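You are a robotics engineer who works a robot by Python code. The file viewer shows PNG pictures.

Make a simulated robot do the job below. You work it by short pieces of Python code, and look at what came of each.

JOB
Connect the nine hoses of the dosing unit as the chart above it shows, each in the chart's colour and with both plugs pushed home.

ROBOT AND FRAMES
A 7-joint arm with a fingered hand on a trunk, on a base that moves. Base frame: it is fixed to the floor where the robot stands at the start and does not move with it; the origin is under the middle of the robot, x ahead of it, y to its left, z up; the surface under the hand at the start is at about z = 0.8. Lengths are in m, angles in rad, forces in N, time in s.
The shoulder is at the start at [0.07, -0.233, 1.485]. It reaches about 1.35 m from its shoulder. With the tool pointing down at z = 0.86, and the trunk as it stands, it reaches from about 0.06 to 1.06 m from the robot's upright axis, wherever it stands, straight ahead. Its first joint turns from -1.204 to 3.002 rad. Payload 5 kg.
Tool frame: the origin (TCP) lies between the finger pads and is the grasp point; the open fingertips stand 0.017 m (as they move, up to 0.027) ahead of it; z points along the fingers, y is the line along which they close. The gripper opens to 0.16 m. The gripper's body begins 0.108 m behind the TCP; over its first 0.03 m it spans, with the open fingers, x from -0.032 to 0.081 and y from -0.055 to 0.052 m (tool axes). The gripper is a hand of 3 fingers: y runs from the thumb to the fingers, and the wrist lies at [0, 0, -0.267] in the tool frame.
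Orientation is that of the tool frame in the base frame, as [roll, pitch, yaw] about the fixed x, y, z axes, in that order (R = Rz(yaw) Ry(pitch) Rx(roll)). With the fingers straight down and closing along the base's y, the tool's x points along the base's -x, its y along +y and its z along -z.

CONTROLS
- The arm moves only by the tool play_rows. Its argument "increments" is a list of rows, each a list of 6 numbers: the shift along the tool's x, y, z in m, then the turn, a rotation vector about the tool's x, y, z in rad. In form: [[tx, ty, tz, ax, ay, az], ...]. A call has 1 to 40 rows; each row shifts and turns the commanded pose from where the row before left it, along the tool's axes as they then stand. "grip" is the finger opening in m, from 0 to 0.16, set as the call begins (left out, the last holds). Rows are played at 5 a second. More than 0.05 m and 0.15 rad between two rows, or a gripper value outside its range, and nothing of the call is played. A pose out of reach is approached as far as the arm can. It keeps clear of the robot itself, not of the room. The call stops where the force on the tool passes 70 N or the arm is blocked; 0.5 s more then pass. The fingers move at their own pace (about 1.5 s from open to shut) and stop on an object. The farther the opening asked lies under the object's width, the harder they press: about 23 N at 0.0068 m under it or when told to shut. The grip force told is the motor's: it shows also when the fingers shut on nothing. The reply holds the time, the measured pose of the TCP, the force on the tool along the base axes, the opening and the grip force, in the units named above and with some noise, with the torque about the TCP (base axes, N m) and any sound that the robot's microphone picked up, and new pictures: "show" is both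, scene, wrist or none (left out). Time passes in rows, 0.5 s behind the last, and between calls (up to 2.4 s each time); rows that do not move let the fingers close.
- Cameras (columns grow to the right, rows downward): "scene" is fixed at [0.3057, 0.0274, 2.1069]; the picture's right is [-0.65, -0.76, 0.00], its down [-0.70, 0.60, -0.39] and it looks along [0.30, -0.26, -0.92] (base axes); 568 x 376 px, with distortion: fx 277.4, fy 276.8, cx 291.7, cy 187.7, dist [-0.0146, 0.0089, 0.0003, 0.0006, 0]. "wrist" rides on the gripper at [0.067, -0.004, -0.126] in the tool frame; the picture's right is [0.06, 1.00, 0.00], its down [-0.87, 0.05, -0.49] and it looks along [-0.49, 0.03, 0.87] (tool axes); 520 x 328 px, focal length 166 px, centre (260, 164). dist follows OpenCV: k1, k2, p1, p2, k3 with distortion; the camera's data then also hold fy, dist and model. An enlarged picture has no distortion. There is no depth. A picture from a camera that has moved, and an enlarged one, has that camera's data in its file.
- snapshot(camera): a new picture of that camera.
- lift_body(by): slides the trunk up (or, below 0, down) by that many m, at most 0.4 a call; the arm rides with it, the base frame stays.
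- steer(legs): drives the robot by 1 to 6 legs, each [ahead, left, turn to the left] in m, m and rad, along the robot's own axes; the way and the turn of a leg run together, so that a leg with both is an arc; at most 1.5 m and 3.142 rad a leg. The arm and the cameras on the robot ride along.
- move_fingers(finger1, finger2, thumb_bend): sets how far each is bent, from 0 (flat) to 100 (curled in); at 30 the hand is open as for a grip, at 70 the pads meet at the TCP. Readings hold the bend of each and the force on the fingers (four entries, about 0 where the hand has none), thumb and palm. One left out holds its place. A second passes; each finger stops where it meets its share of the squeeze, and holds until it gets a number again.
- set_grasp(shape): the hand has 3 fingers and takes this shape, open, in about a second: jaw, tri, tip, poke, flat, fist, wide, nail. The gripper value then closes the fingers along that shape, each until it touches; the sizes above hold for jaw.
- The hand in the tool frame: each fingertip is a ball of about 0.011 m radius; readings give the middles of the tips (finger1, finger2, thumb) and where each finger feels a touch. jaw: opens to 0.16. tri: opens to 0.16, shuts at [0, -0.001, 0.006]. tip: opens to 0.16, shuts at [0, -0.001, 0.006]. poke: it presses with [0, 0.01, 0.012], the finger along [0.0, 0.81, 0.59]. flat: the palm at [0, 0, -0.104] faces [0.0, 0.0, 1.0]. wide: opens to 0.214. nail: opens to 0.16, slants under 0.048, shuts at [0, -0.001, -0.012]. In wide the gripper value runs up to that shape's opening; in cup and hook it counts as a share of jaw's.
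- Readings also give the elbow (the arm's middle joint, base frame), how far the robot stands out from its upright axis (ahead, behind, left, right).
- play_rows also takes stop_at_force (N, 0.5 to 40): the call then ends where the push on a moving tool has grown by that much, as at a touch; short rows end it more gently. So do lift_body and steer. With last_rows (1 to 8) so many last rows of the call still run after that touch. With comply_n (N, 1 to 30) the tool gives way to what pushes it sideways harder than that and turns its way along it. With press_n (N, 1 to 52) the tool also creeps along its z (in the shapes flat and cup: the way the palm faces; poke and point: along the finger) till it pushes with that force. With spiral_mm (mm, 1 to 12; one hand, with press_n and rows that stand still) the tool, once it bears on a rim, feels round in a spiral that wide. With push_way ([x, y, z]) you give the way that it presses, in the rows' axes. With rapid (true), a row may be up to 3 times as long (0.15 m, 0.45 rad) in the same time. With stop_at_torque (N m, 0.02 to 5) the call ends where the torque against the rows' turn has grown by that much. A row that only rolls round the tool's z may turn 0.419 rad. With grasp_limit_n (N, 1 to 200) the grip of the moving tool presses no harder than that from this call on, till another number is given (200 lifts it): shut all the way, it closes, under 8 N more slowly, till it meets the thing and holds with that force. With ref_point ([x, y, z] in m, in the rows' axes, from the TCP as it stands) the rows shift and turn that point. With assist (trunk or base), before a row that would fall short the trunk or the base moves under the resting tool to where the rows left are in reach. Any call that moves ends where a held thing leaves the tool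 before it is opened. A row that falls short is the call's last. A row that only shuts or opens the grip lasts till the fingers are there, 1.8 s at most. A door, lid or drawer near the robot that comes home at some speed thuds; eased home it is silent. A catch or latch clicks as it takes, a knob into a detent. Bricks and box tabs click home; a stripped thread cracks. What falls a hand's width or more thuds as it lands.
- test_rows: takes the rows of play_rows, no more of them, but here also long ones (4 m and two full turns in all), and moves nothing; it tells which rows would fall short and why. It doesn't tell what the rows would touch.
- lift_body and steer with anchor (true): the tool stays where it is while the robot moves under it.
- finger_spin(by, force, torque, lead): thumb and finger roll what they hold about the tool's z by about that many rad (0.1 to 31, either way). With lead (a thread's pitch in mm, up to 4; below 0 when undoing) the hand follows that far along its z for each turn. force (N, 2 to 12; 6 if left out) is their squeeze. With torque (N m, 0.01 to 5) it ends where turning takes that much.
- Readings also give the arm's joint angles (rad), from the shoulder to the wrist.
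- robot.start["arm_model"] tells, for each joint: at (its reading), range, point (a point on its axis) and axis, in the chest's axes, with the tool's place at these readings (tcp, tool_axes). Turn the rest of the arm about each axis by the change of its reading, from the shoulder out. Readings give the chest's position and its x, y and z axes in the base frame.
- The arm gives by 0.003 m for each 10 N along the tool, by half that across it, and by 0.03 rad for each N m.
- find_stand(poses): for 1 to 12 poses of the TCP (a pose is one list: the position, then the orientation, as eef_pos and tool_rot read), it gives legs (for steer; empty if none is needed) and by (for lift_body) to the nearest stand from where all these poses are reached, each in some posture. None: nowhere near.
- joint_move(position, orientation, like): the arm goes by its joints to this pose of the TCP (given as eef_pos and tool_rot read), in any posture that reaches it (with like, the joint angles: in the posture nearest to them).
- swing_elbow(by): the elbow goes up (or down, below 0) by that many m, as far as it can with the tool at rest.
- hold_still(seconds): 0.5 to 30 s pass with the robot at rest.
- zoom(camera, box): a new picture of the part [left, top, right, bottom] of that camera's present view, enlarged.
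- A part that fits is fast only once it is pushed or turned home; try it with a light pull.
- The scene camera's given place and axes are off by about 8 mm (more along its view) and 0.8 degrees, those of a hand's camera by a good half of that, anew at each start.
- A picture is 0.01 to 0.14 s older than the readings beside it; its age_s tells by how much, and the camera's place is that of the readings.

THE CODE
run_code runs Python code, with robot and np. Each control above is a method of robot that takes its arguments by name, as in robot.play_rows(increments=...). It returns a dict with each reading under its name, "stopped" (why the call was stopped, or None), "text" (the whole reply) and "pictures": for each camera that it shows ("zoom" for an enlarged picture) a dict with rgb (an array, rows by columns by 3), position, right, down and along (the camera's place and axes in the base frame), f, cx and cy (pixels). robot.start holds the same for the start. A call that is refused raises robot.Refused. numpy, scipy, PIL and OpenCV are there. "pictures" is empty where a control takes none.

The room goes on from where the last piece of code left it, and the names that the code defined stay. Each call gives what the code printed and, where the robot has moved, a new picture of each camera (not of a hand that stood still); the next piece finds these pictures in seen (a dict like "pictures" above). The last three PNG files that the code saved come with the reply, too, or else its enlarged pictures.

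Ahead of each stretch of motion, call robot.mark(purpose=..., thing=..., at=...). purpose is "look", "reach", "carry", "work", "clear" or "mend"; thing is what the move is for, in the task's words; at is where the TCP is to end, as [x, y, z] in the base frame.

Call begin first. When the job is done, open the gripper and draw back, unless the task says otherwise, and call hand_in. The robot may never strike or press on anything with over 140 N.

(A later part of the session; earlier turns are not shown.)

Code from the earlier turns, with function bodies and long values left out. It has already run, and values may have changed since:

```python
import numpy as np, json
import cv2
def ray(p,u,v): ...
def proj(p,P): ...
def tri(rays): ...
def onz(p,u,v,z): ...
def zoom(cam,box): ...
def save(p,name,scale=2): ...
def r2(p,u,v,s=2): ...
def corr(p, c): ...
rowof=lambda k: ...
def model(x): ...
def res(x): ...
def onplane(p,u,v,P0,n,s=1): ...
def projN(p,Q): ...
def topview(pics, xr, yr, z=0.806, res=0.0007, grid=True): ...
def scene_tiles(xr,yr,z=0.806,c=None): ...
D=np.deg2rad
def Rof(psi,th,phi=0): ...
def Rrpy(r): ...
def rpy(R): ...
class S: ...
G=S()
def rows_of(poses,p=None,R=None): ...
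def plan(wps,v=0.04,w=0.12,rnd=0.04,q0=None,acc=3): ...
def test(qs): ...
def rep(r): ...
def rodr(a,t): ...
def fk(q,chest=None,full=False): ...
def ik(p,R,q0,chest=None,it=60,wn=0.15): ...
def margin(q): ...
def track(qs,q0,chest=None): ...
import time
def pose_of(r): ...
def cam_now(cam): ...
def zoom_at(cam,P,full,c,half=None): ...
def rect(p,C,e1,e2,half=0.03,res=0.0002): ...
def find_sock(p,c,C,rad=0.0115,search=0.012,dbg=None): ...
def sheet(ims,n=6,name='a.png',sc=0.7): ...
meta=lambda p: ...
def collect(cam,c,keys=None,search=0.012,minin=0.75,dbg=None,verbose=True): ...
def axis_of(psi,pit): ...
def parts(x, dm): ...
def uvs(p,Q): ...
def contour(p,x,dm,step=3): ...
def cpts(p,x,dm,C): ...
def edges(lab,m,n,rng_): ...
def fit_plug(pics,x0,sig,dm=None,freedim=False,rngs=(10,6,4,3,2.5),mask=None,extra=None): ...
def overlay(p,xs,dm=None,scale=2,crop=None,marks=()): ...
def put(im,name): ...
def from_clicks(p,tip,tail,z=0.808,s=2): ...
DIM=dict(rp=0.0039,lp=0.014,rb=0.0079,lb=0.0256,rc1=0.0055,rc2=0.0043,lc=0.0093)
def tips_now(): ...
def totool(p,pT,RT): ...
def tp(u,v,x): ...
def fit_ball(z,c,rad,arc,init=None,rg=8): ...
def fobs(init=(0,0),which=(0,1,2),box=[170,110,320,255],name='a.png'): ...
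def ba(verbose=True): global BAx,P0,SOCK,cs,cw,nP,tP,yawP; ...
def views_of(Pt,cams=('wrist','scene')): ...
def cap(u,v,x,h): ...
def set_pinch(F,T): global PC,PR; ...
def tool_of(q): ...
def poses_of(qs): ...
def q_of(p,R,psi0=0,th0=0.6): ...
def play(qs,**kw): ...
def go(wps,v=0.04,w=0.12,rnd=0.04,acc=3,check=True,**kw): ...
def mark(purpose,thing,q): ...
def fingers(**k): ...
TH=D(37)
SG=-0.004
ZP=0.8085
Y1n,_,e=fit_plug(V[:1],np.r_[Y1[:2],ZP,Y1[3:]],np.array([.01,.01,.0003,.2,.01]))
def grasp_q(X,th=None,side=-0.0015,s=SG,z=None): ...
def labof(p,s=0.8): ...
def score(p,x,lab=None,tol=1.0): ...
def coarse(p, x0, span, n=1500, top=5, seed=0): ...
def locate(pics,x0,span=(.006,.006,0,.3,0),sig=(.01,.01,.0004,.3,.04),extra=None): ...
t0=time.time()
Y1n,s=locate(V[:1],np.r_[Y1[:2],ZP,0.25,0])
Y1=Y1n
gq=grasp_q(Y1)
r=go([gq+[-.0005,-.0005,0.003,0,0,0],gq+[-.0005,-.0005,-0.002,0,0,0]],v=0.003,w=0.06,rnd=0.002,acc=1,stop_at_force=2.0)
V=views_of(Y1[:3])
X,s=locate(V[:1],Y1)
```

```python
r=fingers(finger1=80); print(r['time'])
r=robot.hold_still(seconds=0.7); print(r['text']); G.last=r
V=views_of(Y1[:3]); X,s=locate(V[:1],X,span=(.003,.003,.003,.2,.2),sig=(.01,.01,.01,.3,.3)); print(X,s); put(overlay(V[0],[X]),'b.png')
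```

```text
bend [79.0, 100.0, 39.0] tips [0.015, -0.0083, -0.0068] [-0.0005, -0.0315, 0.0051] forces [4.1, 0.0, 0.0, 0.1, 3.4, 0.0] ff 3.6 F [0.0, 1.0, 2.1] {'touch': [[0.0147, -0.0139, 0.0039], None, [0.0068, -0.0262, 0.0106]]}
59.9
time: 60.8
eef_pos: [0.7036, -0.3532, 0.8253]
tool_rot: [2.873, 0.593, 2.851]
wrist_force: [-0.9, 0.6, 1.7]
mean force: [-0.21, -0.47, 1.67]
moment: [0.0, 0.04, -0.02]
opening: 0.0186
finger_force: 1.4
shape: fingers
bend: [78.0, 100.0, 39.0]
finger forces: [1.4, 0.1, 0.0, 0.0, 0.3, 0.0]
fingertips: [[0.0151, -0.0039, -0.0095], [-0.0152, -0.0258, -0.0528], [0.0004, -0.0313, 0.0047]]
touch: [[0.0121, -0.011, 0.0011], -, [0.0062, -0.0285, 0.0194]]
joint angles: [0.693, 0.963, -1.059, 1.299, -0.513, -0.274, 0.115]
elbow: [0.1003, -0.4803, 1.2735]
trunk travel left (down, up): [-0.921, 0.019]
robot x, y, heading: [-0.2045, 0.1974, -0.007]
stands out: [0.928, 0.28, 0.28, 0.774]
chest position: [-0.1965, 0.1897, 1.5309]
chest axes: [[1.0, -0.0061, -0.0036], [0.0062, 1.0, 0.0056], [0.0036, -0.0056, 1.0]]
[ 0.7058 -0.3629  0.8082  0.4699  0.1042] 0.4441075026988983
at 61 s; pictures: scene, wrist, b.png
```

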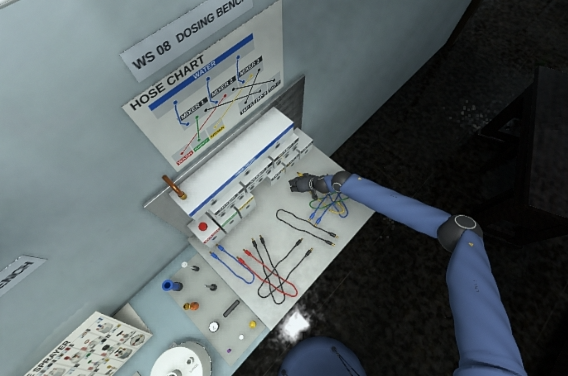

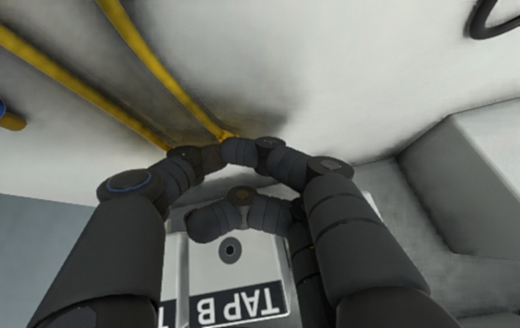

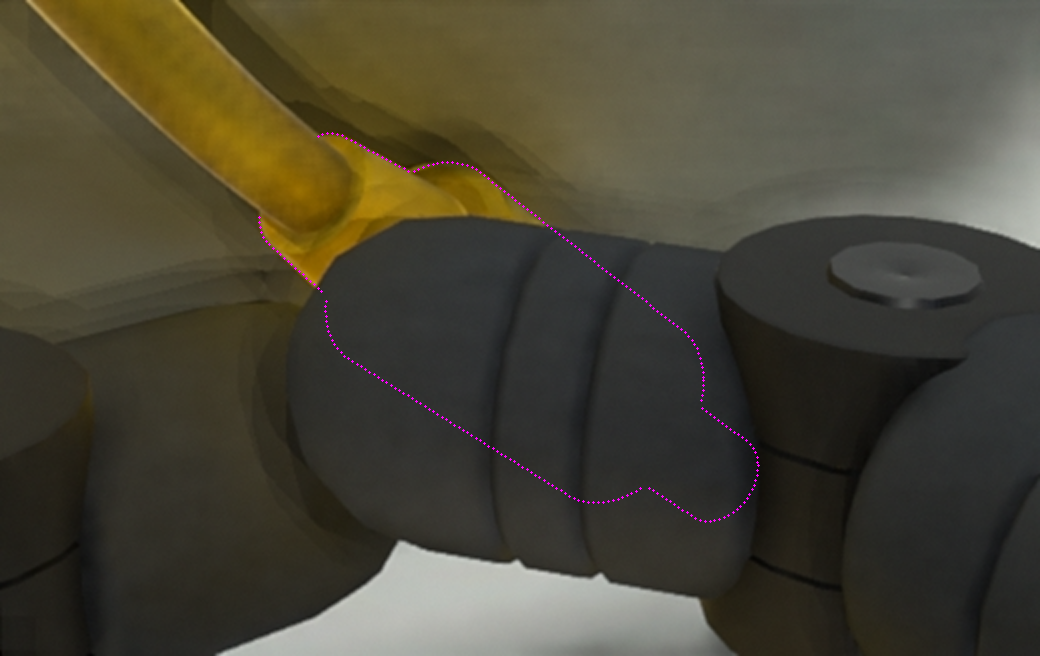

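```python
up=G.q+[-0.02,-0.004,0.035,0,0,0]
mark('mend','yellow hose plug',up)
fingers(finger1=68)
set_pinch([0.015,0.0165,0.0062],[0,-0.019,0.005]); G.q=q_of(G.p,G.R,G.q[3]); print(PC,PR,G.q)
TH=D(44)
up=np.r_[0.68,-0.369,0.85,0.3,TH,0]
r=go([G.q+[0,0,0.012,0,0,0],up],v=0.015,rnd=0.01)
r=robot.play_rows(increments=[[0,0,0,0,0,0]],grip=0.023); G.last=r; print(r['bend'],r['fingertips'],r['time'],r['shape'])
V=views_of(Y1[:3]); X,s=locate(V[:1],np.r_[0.704,-0.363,ZP,0.4,0],span=(.008,.008,0,.4,0)); print(X,s); put(overlay(V[0],[X]),'b.png')
```

```text
bend [71.0, 100.0, 39.0] tips [0.0147, 0.0109, 0.0047] [0.0004, -0.0313, 0.0047] forces [0.0, 0.0, 0.1, 0.1, 0.6, 0.0] ff 0.7 F [-0.5, 0.2, 0.8] {'touch': [None, None, [0.0073, -0.0295, 0.0196]]}
[ 0.0075 -0.0012  0.0056] [[ 0.9211  0.389  -0.0121]
 [-0.3892  0.9207 -0.0287]
 [ 0.      0.0311  0.9995]] [ 0.7035 -0.3525  0.8174  0.1585  0.6468 -0.0398]
t 64.4 pos [0.6804, -0.3709, 0.8581] F [0.8, -0.1, 0.0] open 0.0328 ff 0.1 stop None j [0.63, 1.061, -1.035, 1.351, -0.414, -0.063, 0.017]
   pinch [ 0.6784 -0.3695  0.849   0.3124  0.7674  0.0012] off mm [-1.6 -0.5 -1. ] rot mrad [ 1.   0.9 12.4]
[70.0, 70.0, 66.0] [[0.0149, 0.0126, 0.0031], [-0.015, 0.0122, 0.0046], [0.0003, -0.0141, 0.0019]] 66.9 tip
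[ 0.7102 -0.3626  0.8087  0.2039 -0.0278] 0.9603960514068604
at 67 s; pictures: scene, wrist, b.png
```

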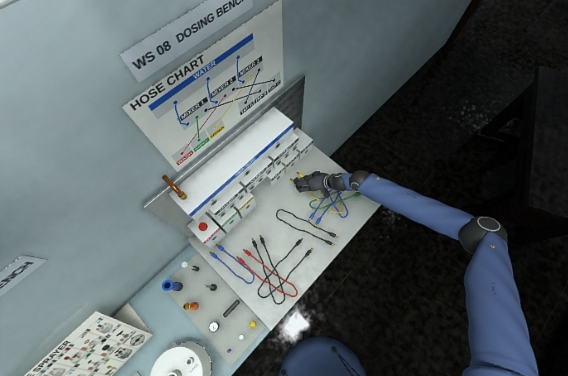

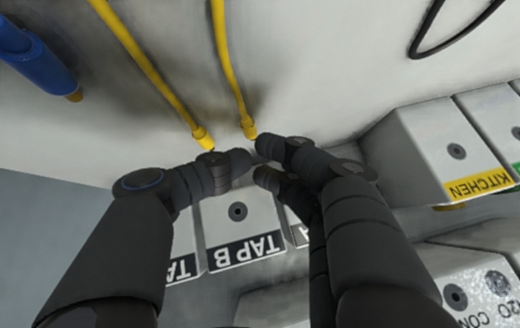

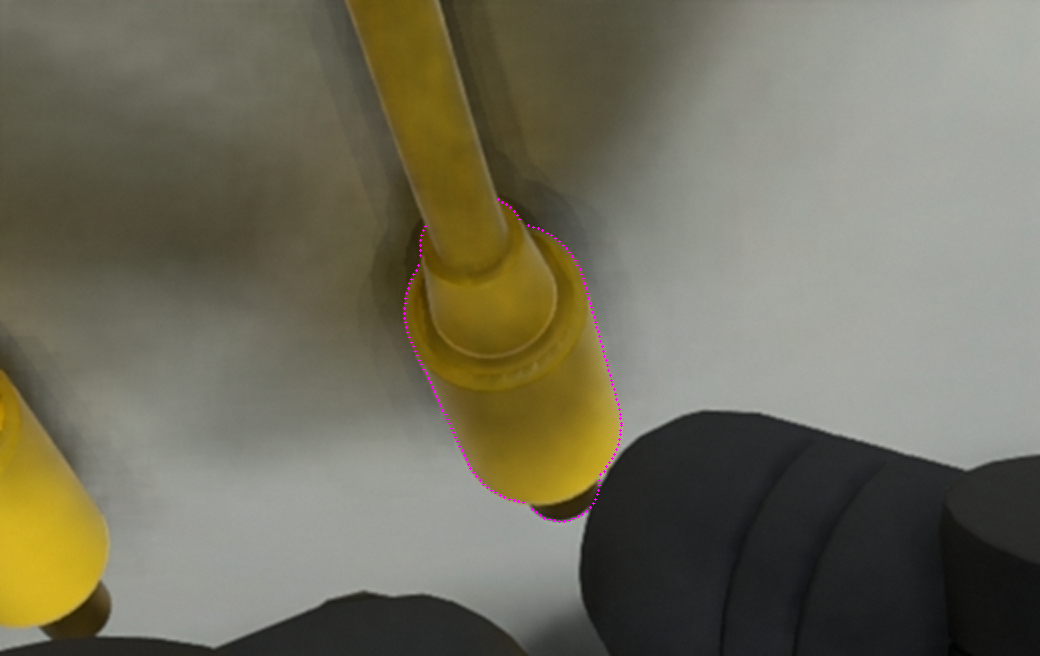

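```python
Y1=X.copy(); Y1[2]=ZP; SG=-0.005
gq=grasp_q(Y1,side=0,z=0.8145); mark('reach','yellow hose plug',gq)
r=go([gq+[-.004,0,0.016,0,0,0]],v=0.008,grip=0.024); print(r['bend'],r['fingertips'],r['time'])
r=robot.hold_still(seconds=0.5); G.last=r; print(r['bend'],r['fingertips'],r['opening'],r['eef_pos'])
save(zoom('wrist',[170,100,350,215]),'b.png')
```

```text
t 68.5 pos [0.7037, -0.3664, 0.8371] F [-0.4, 0.4, -0.1] open 0.0239 ff 0.1 stop None j [0.625, 1.002, -1.025, 1.307, -0.379, -0.141, 0.056]
   pinch [ 0.7019 -0.3648  0.828   0.214   0.7707  0.0029] off mm [-0.4 -1.3 -2.5] rot mrad [ 3.4 -2.1 10. ]
[64.0, 64.0, 64.0] [[0.0151, 0.0227, 0.0065], [-0.0149, 0.022, 0.0076], [-0.0006, -0.024, 0.0055]] 68.5
[64.0, 64.0, 64.0] [[0.0151, 0.0227, 0.0065], [-0.0149, 0.022, 0.0076], [-0.0006, -0.024, 0.0055]] 0.0239 [0.704, -0.3666, 0.8374]
at 69 s; pictures: scene, wrist, b.png
```

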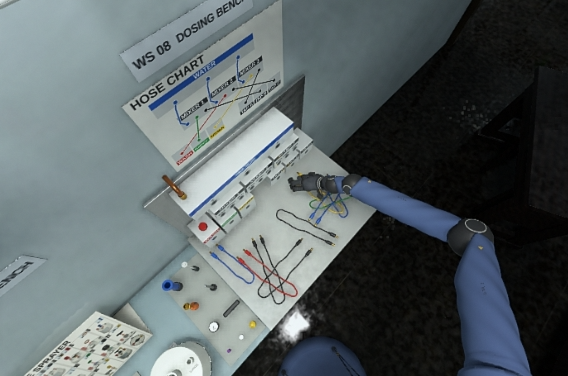

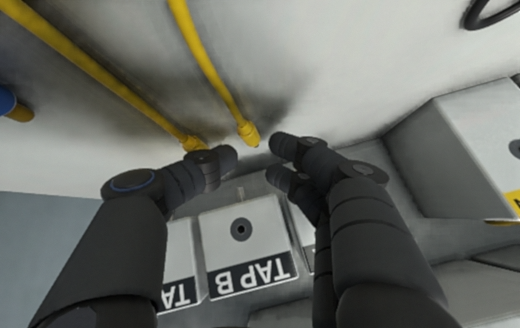

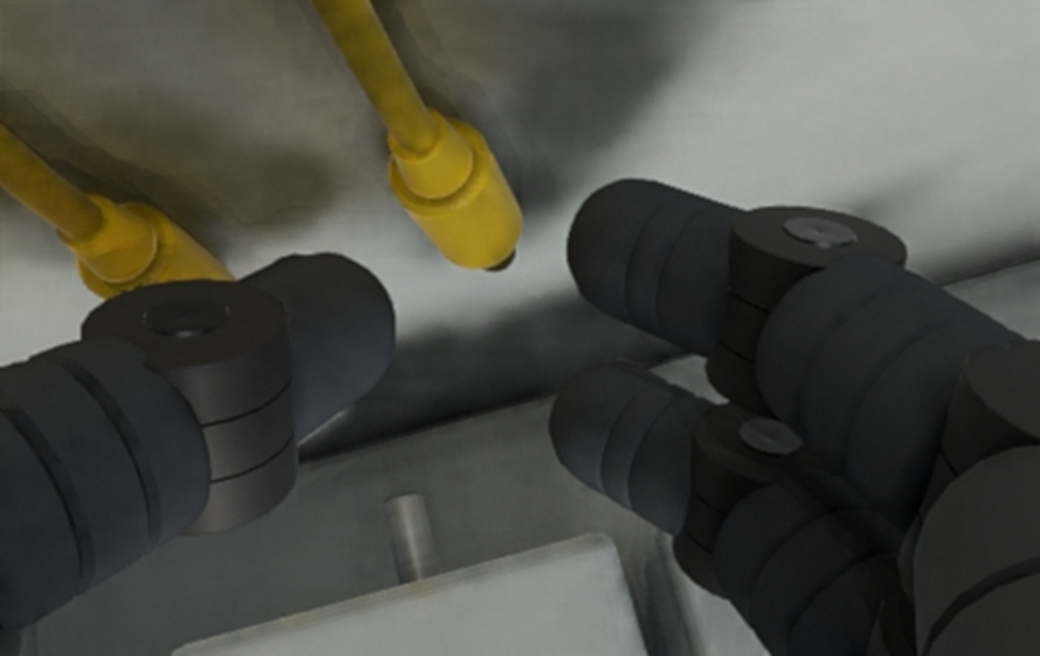

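```python
def sync(psi=None):
    G.p,G.R=pose_of(G.last); G.q=q_of(G.p,G.R,G.q[3] if psi is None else psi)
sync()
r=go([gq+[0,0,0.004,0,0,0],gq+[0,0,-0.003,0,0,0]],v=0.004,w=0.06,rnd=0.002,acc=1,stop_at_force=2.0); print(r['finger forces'],r['fingertips'],r.get('touch'))
r=robot.play_rows(increments=[[0,0,0,0,0,0]],grip=0.0); print(r['text']); G.last=r
V=views_of(Y1[:3]); X,s=locate(V[:1],Y1,span=(.003,.003,.002,.15,.15),sig=(.01,.01,.01,.3,.3)); print(X,s); put(overlay(V[0],[X]),'b.png')
```

```text
t 70.7 pos [0.7075, -0.3643, 0.8259] F [0.6, 1.3, 2.1] open 0.0231 ff 0.0 stop stopped in row 5: the force on the tool changed by as much as was asked; the commanded pose now lies on the row's line, as far along as the tool got j [0.625, 0.981, -1.026, 1.279, -0.374, -0.145, 0.049]
   pinch [ 0.7057 -0.3627  0.8168  0.2029  0.7676 -0.0025] off mm [0. 0. 0.] rot mrad [0. 0. 0.]
[0.0, 0.1, 0.0, 0.0, 1.4, 0.0] [[0.0151, 0.0227, 0.0065], [-0.0149, 0.022, 0.0076], [-0.0006, -0.024, 0.0055]] [None, None, [0.0074, -0.0265, 0.0192]]
time: 72.0
eef_pos: [0.7066, -0.363, 0.8247]
tool_rot: [2.758, 0.682, 2.82]
wrist_force: [-0.7, 0.0, 0.6]
mean force: [-0.02, -0.36, 0.12]
moment: [0.03, -0.03, 0.03]
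opening: 0.0027
finger_force: 23.2
shape: tip
bend: [68.0, 73.0, 70.0]
finger forces: [9.9, 0.1, 0.0, 0.1, 10.4, 0.0]
fingertips: [[0.0151, 0.0143, 0.0072], [-0.0154, 0.0026, 0.0032], [0.0, -0.0097, 0.004]]
touch: [[0.0143, 0.0071, 0.0082], -, [0.0051, -0.0033, 0.0067]]
joint angles: [0.625, 0.981, -1.026, 1.279, -0.374, -0.143, 0.049]
elbow: [0.074, -0.4865, 1.2693]
joints allow a turn about the tool's z of: [6.283, -3.665]
trunk travel left (down, up): [-0.921, 0.019]
robot x, y, heading: [-0.2045, 0.1974, -0.005]
stands out: [0.943, 0.28, 0.28, 0.781]
chest position: [-0.1963, 0.1894, 1.5309]
chest axes: [[1.0, -0.0061, -0.0037], [0.0061, 1.0, 0.0058], [0.0037, -0.0058, 1.0]]
[ 0.711  -0.3591  0.8053  0.0558 -0.3708] 0.6211827993392944
at 72 s; pictures: scene, wrist, b.png
```

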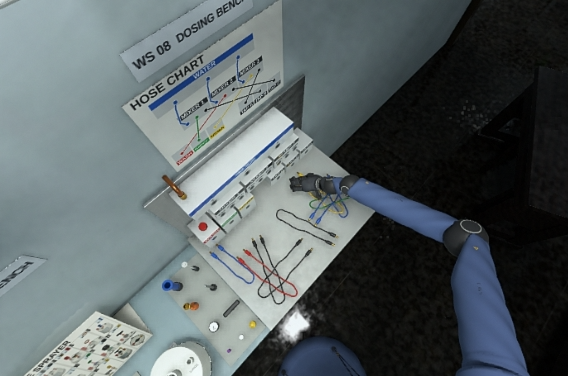

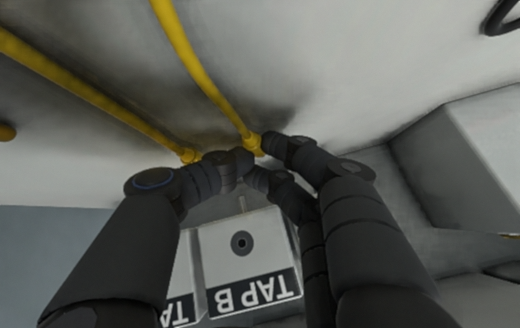

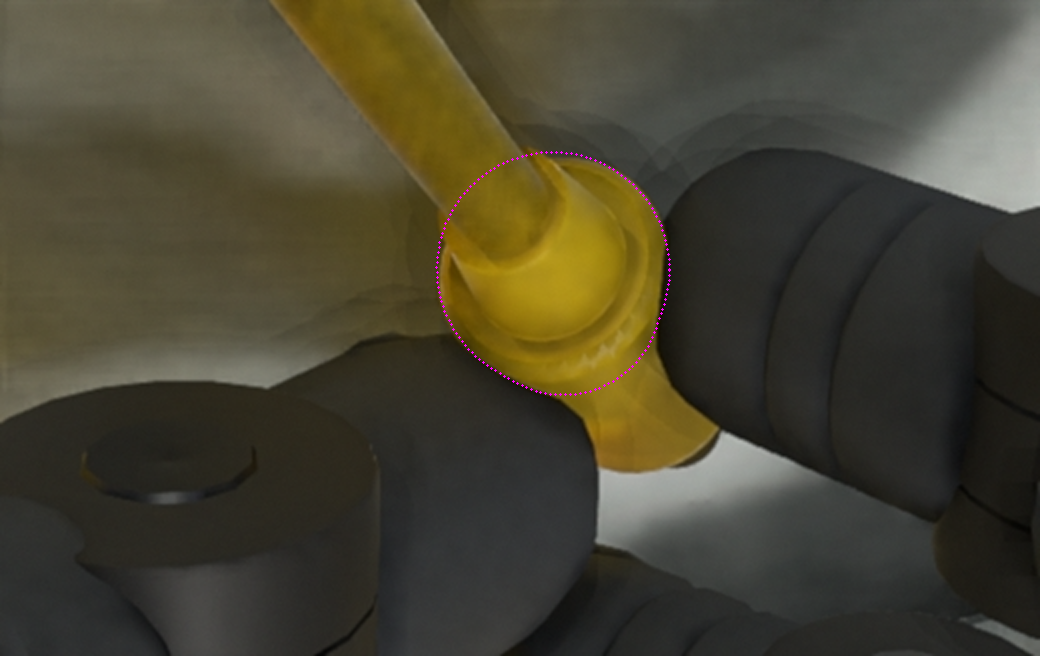

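```python
def finger_mask(p):
    pT,RT=pose_of(G.last); T=np.array(G.last['fingertips']); M=np.zeros(p['rgb'].shape[:2],np.uint8)
    for c,dv,rad in zip(T,([0,.017,-.021],[0,.017,-.021],[0,-.008,-.026]),(.0112,.0112,.0125)):
        for t in np.linspace(0,1,6):
            Q=pT+RT@(c+t*np.array(dv)); u,v,z=projN(p,Q); cv2.circle(M,(int(round(u)),int(round(v))),int(p['f']*(rad+.0003)/z),1,-1)
    return M
USEMASK=[True]
def mk_mask(pics):
    Ms=[finger_mask(p) if USEMASK[0] else np.zeros(p['rgb'].shape[:2],np.uint8) for p in pics]
    def mask(ip,p,m,C):
        M=Ms[ip]; return 1-M[np.clip(m[:,1].round().astype(int),0,M.shape[0]-1),np.clip(m[:,0].round().astype(int),0,M.shape[1]-1)]
    return mask
def score(p,x,lab=None,tol=1.0,mask=None,ip=0):
    lab=labof(p) if lab is None else lab
    sc=p['f']*0.001/np.linalg.norm(x[:3]-p['position']); C=contour(p,x,DIM,step=max(1.5,sc*0.7)); m=cpts(p,x,DIM,C)
    tg,w=edges(lab,m,C[:,4:6],3); d=np.abs(((tg-m)*C[:,4:6]).sum(1)); k=mask(ip,p,m,C) if mask else np.ones(len(m))
    return float((np.minimum(1,w*2)*(d<tol*max(1,sc/4))*k).sum()/(k.sum()+2))
def locate(pics,x0,span=(.006,.006,0,.3,0),sig=(.01,.01,.0004,.3,.04),extra=None,nrand=0):
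    best=None; labs=[labof(p) for p in pics]; x0=np.array(x0,float); mask=mk_mask(pics); span=np.array(span)
    cands=[x0]+(list(x0+np.random.default_rng(1).uniform(-1,1,(nrand,5))*span) if nrand else coarse(pics[0],x0,span))
    for c in cands:
        c=np.where(span==0,x0,c)
        try: x,_,e=fit_plug(pics,c,np.array(sig),rngs=(8,6,4,3,2.5),extra=extra,mask=mask)
        except Exception: continue
        s=np.mean([score(p,x,l,mask=mask,ip=i) for i,(p,l) in enumerate(zip(pics,labs))])
        if best is None or s>best[1]: best=(x,s)
    return best
X,s=locate(V[:1],np.r_[0.710,-0.358,ZP,0.25,0],span=(.002,.002,.001,.1,.06),sig=(.005,.005,.002,.2,.1),nrand=10); print(X,s)
im=overlay(V[0],[X]); M=cv2.resize(finger_mask(V[0]),None,fx=2,fy=2); im[cv2.Canny(M*255,50,100)>0]=(0,255,255); put(im,'b.png')
pT,RT=pose_of(G.last); print('tips world',[(pT+RT@np.array(c)).round(4) for c in G.last['fingertips']]); print('touch',[(pT+RT@np.array(c)).round(4) for c in G.last['touch'] if c])
```

```text
[ 0.7101 -0.3572  0.8098  0.2313 -0.0365] 0.9473684210526315
tips world [array([ 0.7013, -0.3444,  0.8142]), array([ 0.7203, -0.3638,  0.8329]), array([ 0.7086, -0.3716,  0.819 ])]
touch [array([ 0.7021, -0.3513,  0.8118]), array([ 0.7071, -0.3638,  0.8157])]
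at 72 s; pictures: b.png
```

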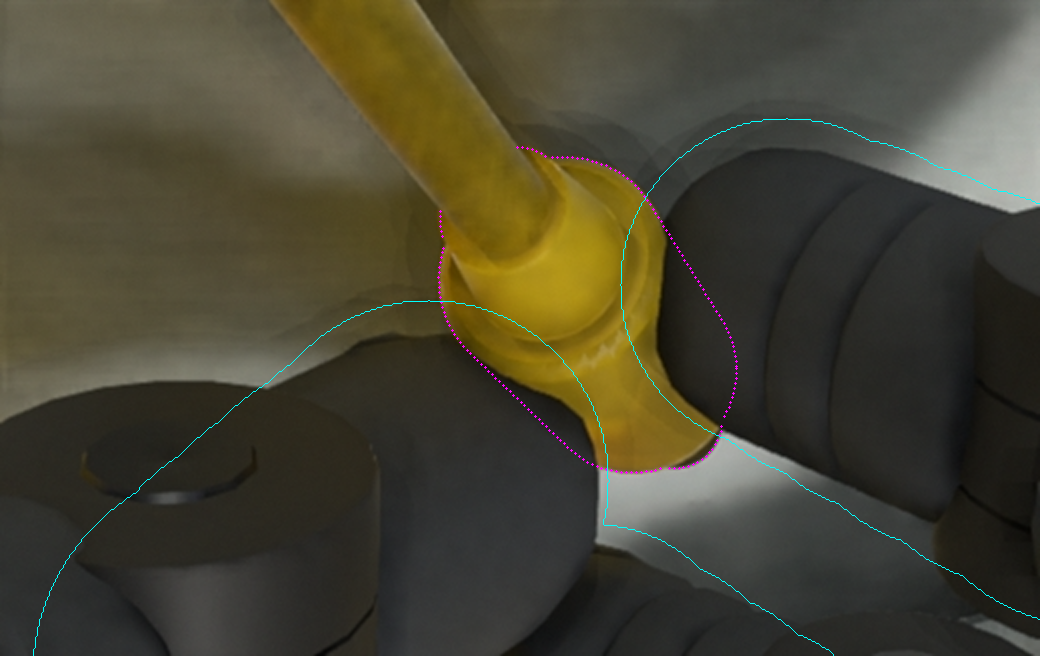

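```python
r=fingers(finger2=84); print(r['fingertips'],r['time'])
r=robot.hold_still(seconds=0.7); print(r['text']); G.last=r
V=views_of(X[:3]); X2,s=locate(V[:1],X,span=(.002,.002,.001,.1,.06),sig=(.005,.005,.002,.2,.1),nrand=8); print(X2,s); put(overlay(V[0],[X2]),'b.png')
```

```text
bend [68.0, 74.0, 70.0] tips [0.0151, 0.0143, 0.0072] [-0.0005, -0.0086, 0.0026] forces [13.6, 0.0, 0.0, 0.1, 17.2, 0.0] ff 15.7 F [0.0, -0.5, -0.5] {'touch': [[0.0132, 0.0064, 0.0078], None, [0.0026, -0.0043, 0.0052]]}
[[0.0151, 0.0143, 0.0072], [-0.015, 0.0006, 0.0005], [-0.0005, -0.0086, 0.0026]] 73.0
time: 73.7
eef_pos: [0.7066, -0.363, 0.8248]
tool_rot: [2.758, 0.682, 2.82]
wrist_force: [0.3, 0.1, 0.1]
mean force: [-0.15, -0.03, -0.34]
moment: [0.0, -0.03, -0.03]
opening: 0.0134
finger_force: 15.2
shape: fingers
bend: [68.0, 74.0, 70.0]
finger forces: [13.7, 0.0, 0.1, 0.0, 17.3, 0.0]
fingertips: [[0.0151, 0.0143, 0.0072], [-0.015, 0.0006, 0.0005], [-0.0005, -0.0086, 0.0026]]
touch: [[0.0138, 0.0075, 0.0077], -, [0.0027, -0.004, 0.0049]]
joint angles: [0.625, 0.981, -1.026, 1.279, -0.374, -0.143, 0.049]
elbow: [0.074, -0.4865, 1.2693]
trunk travel left (down, up): [-0.921, 0.019]
robot x, y, heading: [-0.2045, 0.1974, -0.005]
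stands out: [0.941, 0.28, 0.28, 0.781]
chest position: [-0.1964, 0.1894, 1.5309]
chest axes: [[1.0, -0.0061, -0.0037], [0.0061, 1.0, 0.0058], [0.0037, -0.0058, 1.0]]
[ 0.7099 -0.3572  0.8099  0.2322 -0.0382] 0.9473684210526315
at 74 s; pictures: scene, wrist, b.png
```

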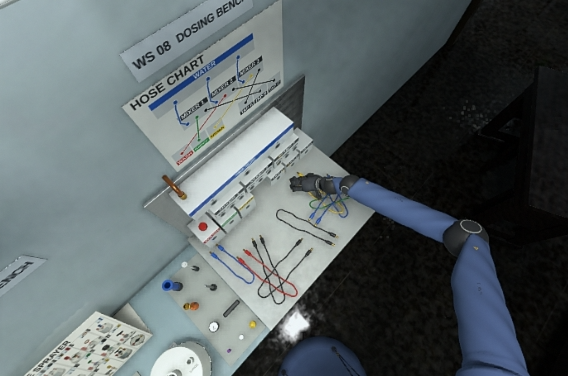

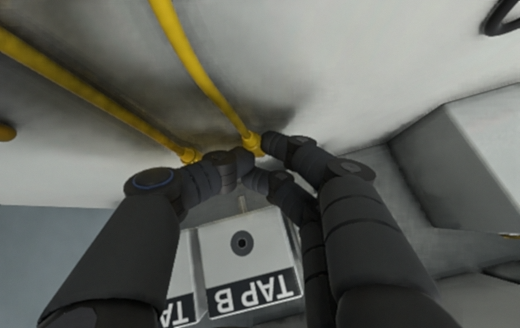

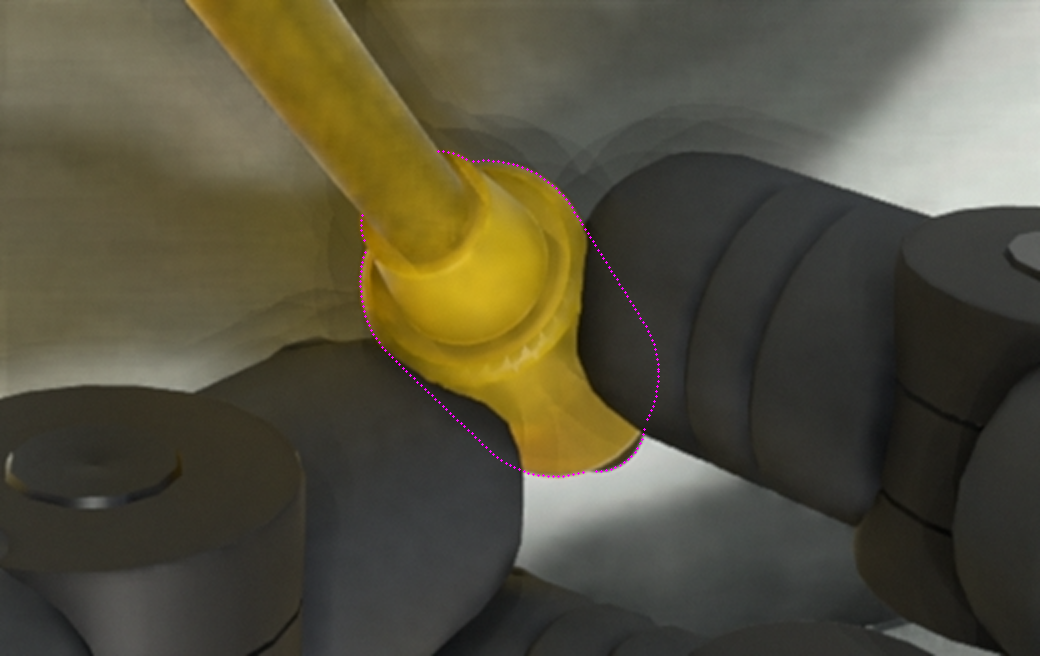

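```python
def to_tool(X):
    pT,RT=pose_of(G.last); return RT.T@(X[:3]-pT),RT.T@axis_of(X[3],X[4])
def from_tool(H,pose=None):
    pT,RT=pose or pose_of(G.last); a=RT@H[1]; return np.r_[pT+RT@H[0],np.arctan2(a[1],a[0]),np.arcsin(a[2])]
HELD=to_tool(X2); print(HELD)
sync(); q=G.q+[-0.015,0.01,0.075,0,0,0]
mark('carry','yellow hose plug',q)
r=go([G.q+[0,0,0.03,0,0,0],q],v=0.015,rnd=0.02); print(r['finger forces'],r['fingertips'],r.get('touch'))
def held(H=None,cams=('wrist',),name='b.png',span=(.002,.002,.002,.1,.15),nrand=10):
    X0=from_tool(H or HELD); V=views_of(X0[:3],cams)
    X,s=locate(V,X0,span=span,sig=(.004,.004,.004,.3,.3),nrand=nrand); Hn=to_tool(X)
    print('held',X.round(4),'score %.2f'%s,'in tool mm',(Hn[0]*1000).round(1),Hn[1].round(3)); put(np.hstack([overlay(v,[X])[:656] for v in V]),name); return Hn,s
H2,s=held()
```

```text
(array([0.0084, 0.0014, 0.0139]), array([-0.6358,  0.2757,  0.721 ]))
t 76.0 pos [0.6939, -0.354, 0.9018] F [-0.2, -0.6, 0.0] open 0.0032 ff 0.0 stop stopped in row 8: the held thing left the tool; the commanded pose is now the measured one j [0.635, 1.07, -0.984, 1.45, -0.449, -0.218, 0.127]
   pinch [ 0.6921 -0.3524  0.8927  0.2032  0.7666 -0.0001] off mm [0. 0. 0.] rot mrad [0. 0. 0.]
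[0.0, 0.0, 0.0, 0.0, 0.1, 0.1] [[0.0154, 0.0043, 0.003], [-0.0149, 0.0015, -0.0007], [-0.0003, -0.0061, 0.0016]] None
held [ 0.6975 -0.3475  0.8884  0.0838  0.002 ] score 0.40 in tool mm [ 7.4  2.5 13.2] [-0.715  0.15   0.683]
at 76 s; pictures: scene, wrist, b.png
```

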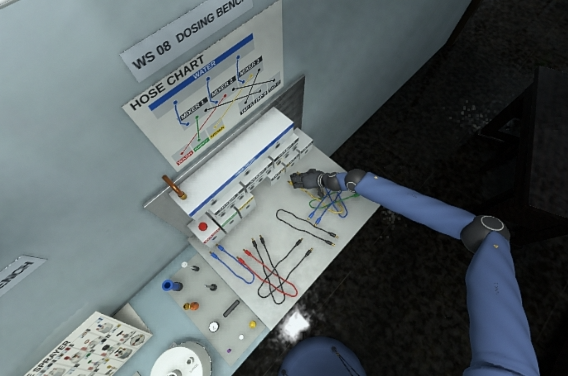

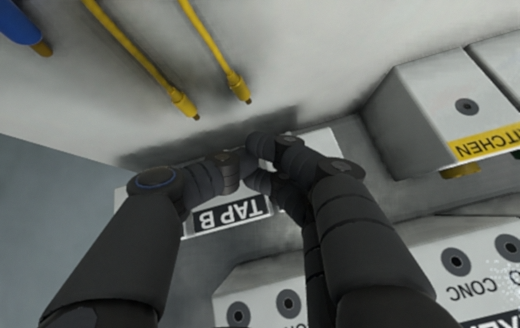

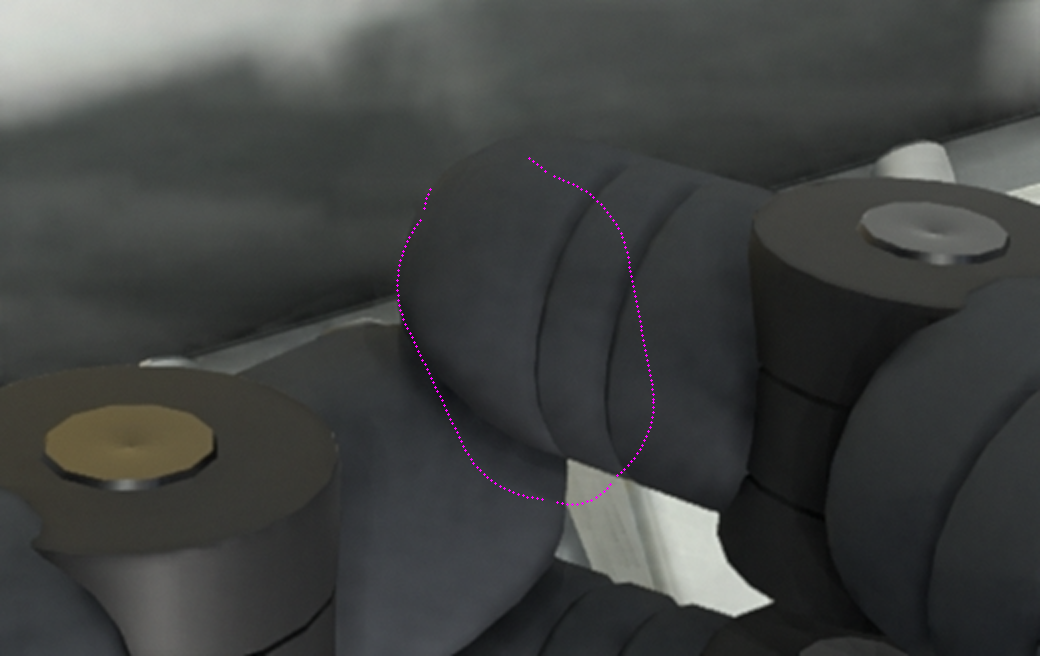

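```python
mark('mend','yellow hose plug',G.q)
r=robot.set_grasp(shape='nail'); print(r['bend'],r['fingertips'],r['time'])
r=robot.play_rows(increments=[[0,0,0,0,0,0]],grip=0.020); print(r['bend'],r['fingertips'],r['opening'],r['time'])
r=robot.hold_still(seconds=0.7); print(r['bend'],r['fingertips'],r['opening'],r['time']); G.last=r
ZF=zoom('wrist',[110,110,380,255]); save(ZF,'b.png'); save(zoom('scene',[280,160,335,205]),'a.png')
```

```text
[34.0, 35.0, 32.0] [[0.0155, 0.0814, 0.0087], [-0.015, 0.0793, 0.0107], [-0.0009, -0.088, 0.0078]] 76.9
[70.0, 70.0, 56.0] [[0.0151, 0.0215, -0.0124], [-0.0152, 0.0214, -0.012], [0.0012, -0.0217, -0.0125]] 0.0211 80.0
[71.0, 71.0, 56.0] [[0.0146, 0.02, -0.012], [-0.015, 0.0201, -0.0113], [0.0012, -0.0217, -0.0125]] 0.0204 80.7
at 81 s; pictures: scene, wrist, b.png, a.png
```

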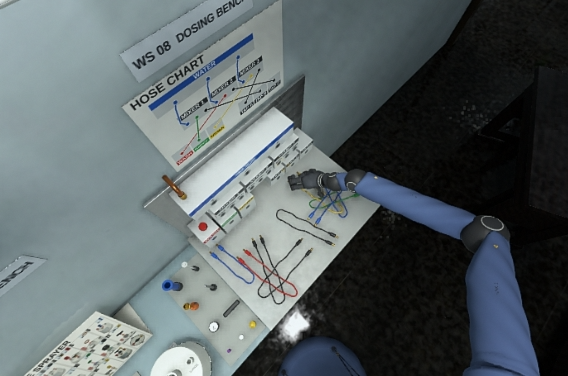

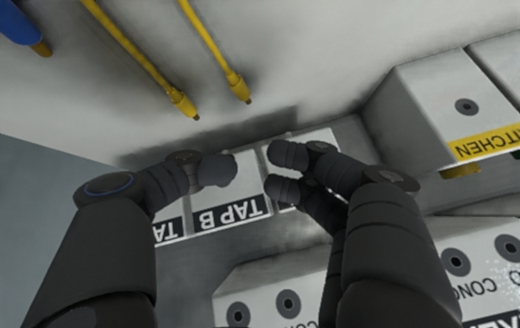

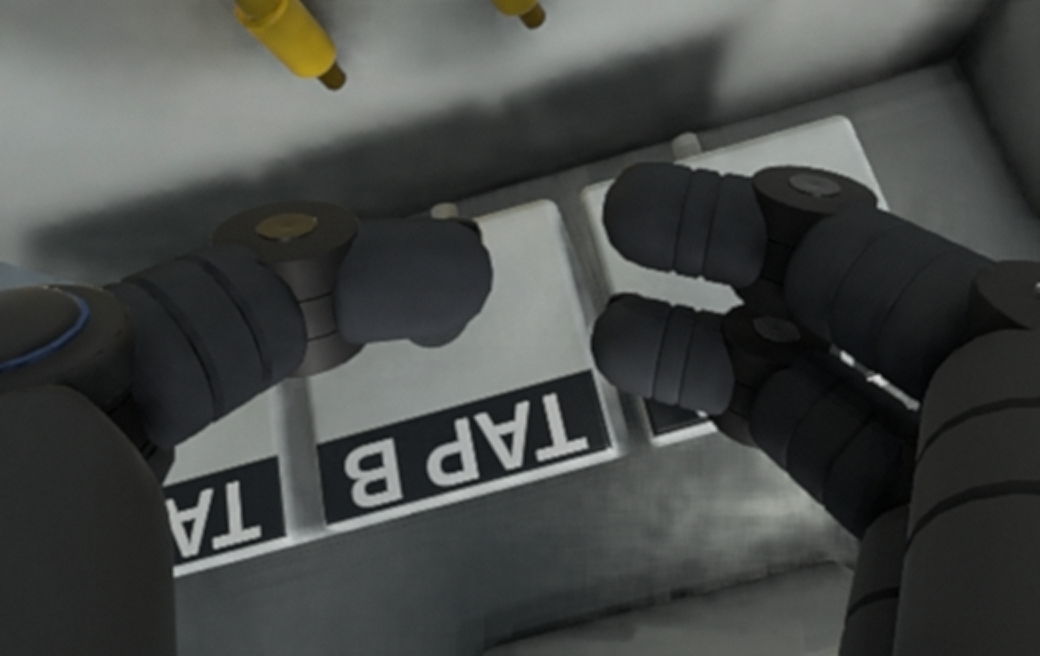

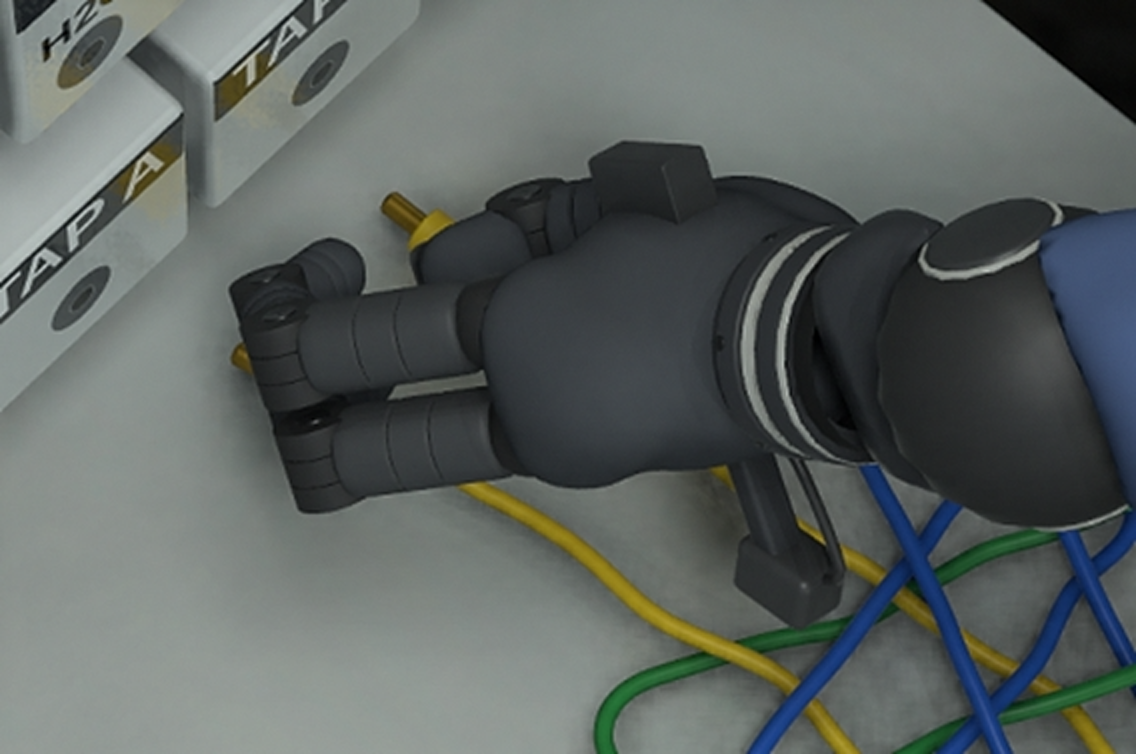

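```python
USEMASK[0]=True
V=views_of(Y1[:3]); X,s=locate(V[:1],np.r_[0.710,-0.358,ZP,0.23,0],span=(.01,.01,0,.4,0)); print(X,s); put(overlay(V[0],[X]),'a.png'); Y1=X.copy(); Y1[2]=ZP
set_pinch([0.015,0.0145,0.0068],[0,-0.0135,0.005]); print(PC,PR); sync()
TH=D(56); SG=-0.008
gq=grasp_q(Y1,side=0,s=SG,z=0.8140); print(gq)
mark('mend','yellow hose plug',gq)
r=robot.set_grasp(shape='tip'); G.last=r
r=go([gq+[-.012,0,0.05,0,0,0]],v=0.008,w=0.04,grip=0.016); print(r['bend'],r['fingertips'],r['time'])
r=go([gq+[-.002,0,0.014,0,0,0]],v=0.008); print(r['bend'],r['fingertips'],r['time'])
V=views_of(Y1[:3]); X,s=locate(V[:1],Y1,span=(.002,.002,0,.05,0),nrand=4); print(X,s); put(overlay(V[0],[X]),'b.png')
```

```text
[ 0.7086 -0.3472  0.8095  0.3146 -0.005 ] 0.9602649006622517
[0.0075 0.0005 0.0059] [[ 0.8815  0.4715 -0.0267]
 [-0.4722  0.8801 -0.0499]
 [ 0.      0.0566  0.9984]]
[ 0.701  -0.3497  0.814   0.3146  0.9774  0.    ]
t 83.7 pos [0.6907, -0.3546, 0.8717] F [-0.2, 0.9, 0.0] open 0.0352 ff 0.1 stop None j [0.508, 1.051, -0.956, 1.363, -0.194, 0.038, 0.045]
   pinch [ 0.6905 -0.3502  0.8632  0.311   0.9758 -0.002 ] off mm [ 1.5 -0.5 -0.8] rot mrad [-2.4  0.9 -3.6]
[64.0, 64.0, 58.0] [[0.0146, 0.0221, 0.0061], [-0.016, 0.0222, 0.0062], [-0.0001, -0.0351, 0.0052]] 83.7
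t 85.9 pos [0.7009, -0.3534, 0.8347] F [0.3, 0.0, 0.9] open 0.0155 ff 0.0 stop None j [0.511, 0.991, -0.965, 1.271, -0.182, 0.077, 0.009]
   pinch [ 0.7007 -0.349   0.8262  0.311   0.9758 -0.002 ] off mm [ 1.7  0.7 -1.8] rot mrad [-2.4  0.9 -3.6]
[66.0, 66.0, 66.0] [[0.0153, 0.0179, 0.0057], [-0.0151, 0.0184, 0.0069], [-0.0003, -0.0197, 0.0053]] 85.9
[ 0.7094 -0.3468  0.809   0.3118 -0.0095] 0.9759036144578314
at 86 s; pictures: scene, wrist, a.png, b.png
```

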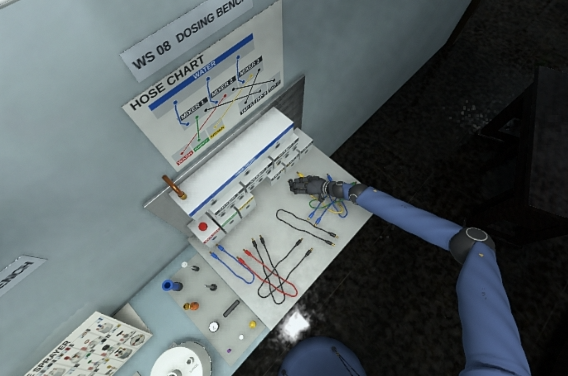

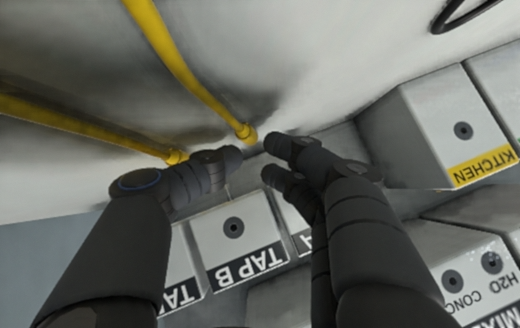

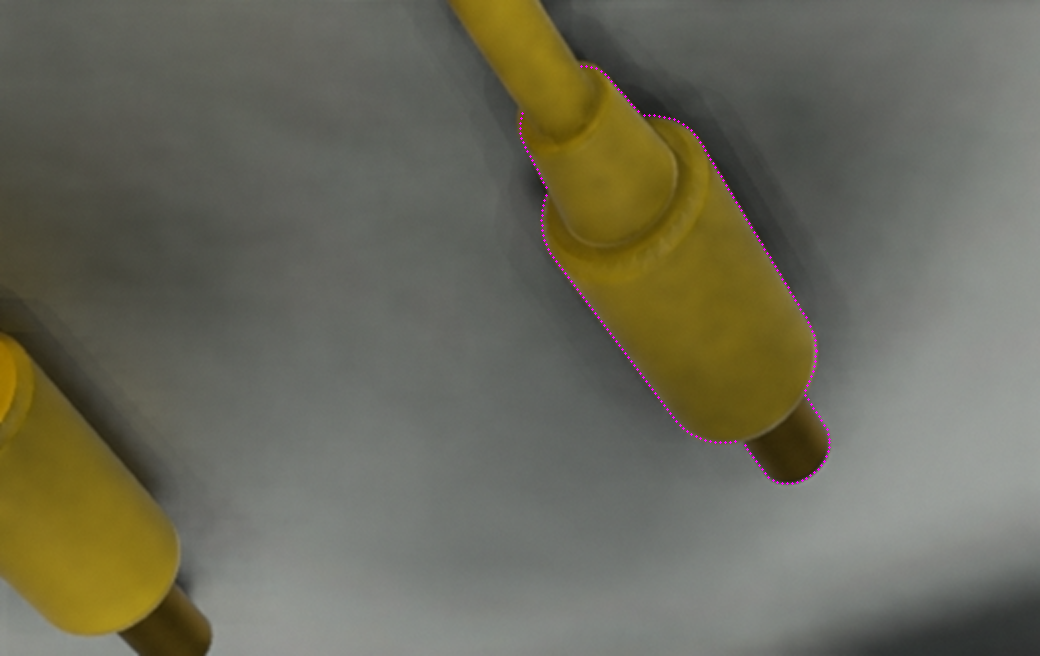

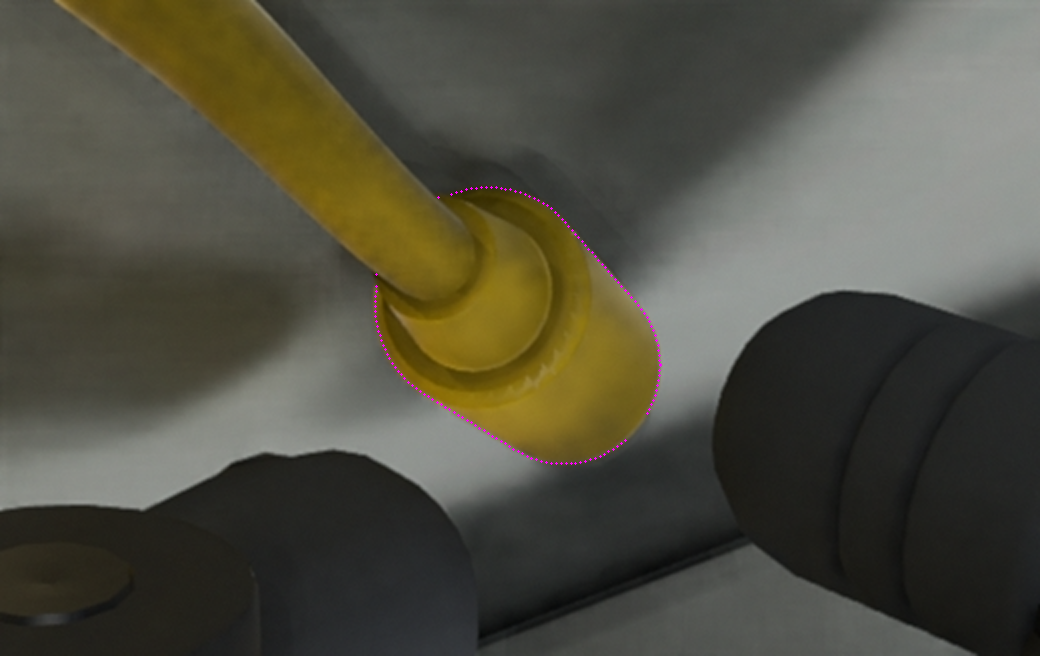

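```python
def tipsw(r=None):
    r=r or G.last; pT,RT=pose_of(r); W=lambda c:(pT+RT@np.array(c)).round(4).tolist() if c is not None else None
    print('  F',r['wrist_force'],'forces',[r['finger forces'][i] for i in(0,1,4)],'ff',r['finger_force'],'tips',r['fingertips'],'\n  world',[W(c) for c in r['fingertips']],'touch',[W(c) for c in r.get('touch') or []],'t',r['time'])
sync(); gq=grasp_q(np.r_[X[:2],ZP,X[3:]],side=0,s=SG,z=0.8140)
r=go([gq+[0,0,0.004,0,0,0],gq+[0,0,-0.003,0,0,0]],v=0.004,w=0.06,rnd=0.002,acc=1,stop_at_force=3.0); tipsw()
r=robot.play_rows(increments=[[0,0,0,0,0,0]],grip=0.0,grasp_limit_n=4); G.last=r; tipsw()
V=views_of(Y1[:3]); X,s=locate(V[:1],X,span=(.002,.002,.001,.1,.06),sig=(.005,.005,.001,.2,.1),nrand=8); print(X,s); put(overlay(V[0],[X]),'b.png')
```

```text
t 87.4 pos [0.7006, -0.3554, 0.8239] F [0.0, 0.4, 3.0] open 0.0152 ff 0.0 stop stopped in row 4: the force on the tool changed by as much as was asked; the commanded pose now lies on the row's line, as far along as the tool got j [0.511, 0.976, -0.967, 1.239, -0.176, 0.099, -0.002]
   pinch [ 0.7003 -0.3509  0.8155  0.3146  0.9774  0.0013] off mm [0. 0. 0.] rot mrad [0. 0. 0.]
  F [0.0, 0.4, 3.0] forces [0.0, 0.0, 1.6] ff 0.0 tips [[0.0153, 0.0179, 0.0057], [-0.0151, 0.0184, 0.0069], [0.0001, -0.019, 0.0047]] 
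  world [[0.6942, -0.333, 0.8173], [0.7144, -0.341, 0.8386], [0.7053, -0.3711, 0.8132]] touch [None, None, [0.7113, -0.3678, 0.7993]] t 87.4
  F [-0.5, -1.1, -0.2] forces [2.2, 0.0, 2.4] ff 2.7 tips [[0.0152, 0.0145, 0.0071], [-0.0151, 0.0088, 0.0056], [0.0006, -0.0154, 0.0051]] 
  world [[0.6949, -0.3343, 0.8156], [0.7134, -0.3487, 0.8357], [0.7045, -0.3662, 0.8145]] touch [[0.6971, -0.3422, 0.8111], None, [0.7017, -0.356, 0.812]] t 88.9
[ 0.7106 -0.346   0.8077  0.3077 -0.0402] 0.9192950226539789
at 89 s; pictures: scene, wrist, b.png
```

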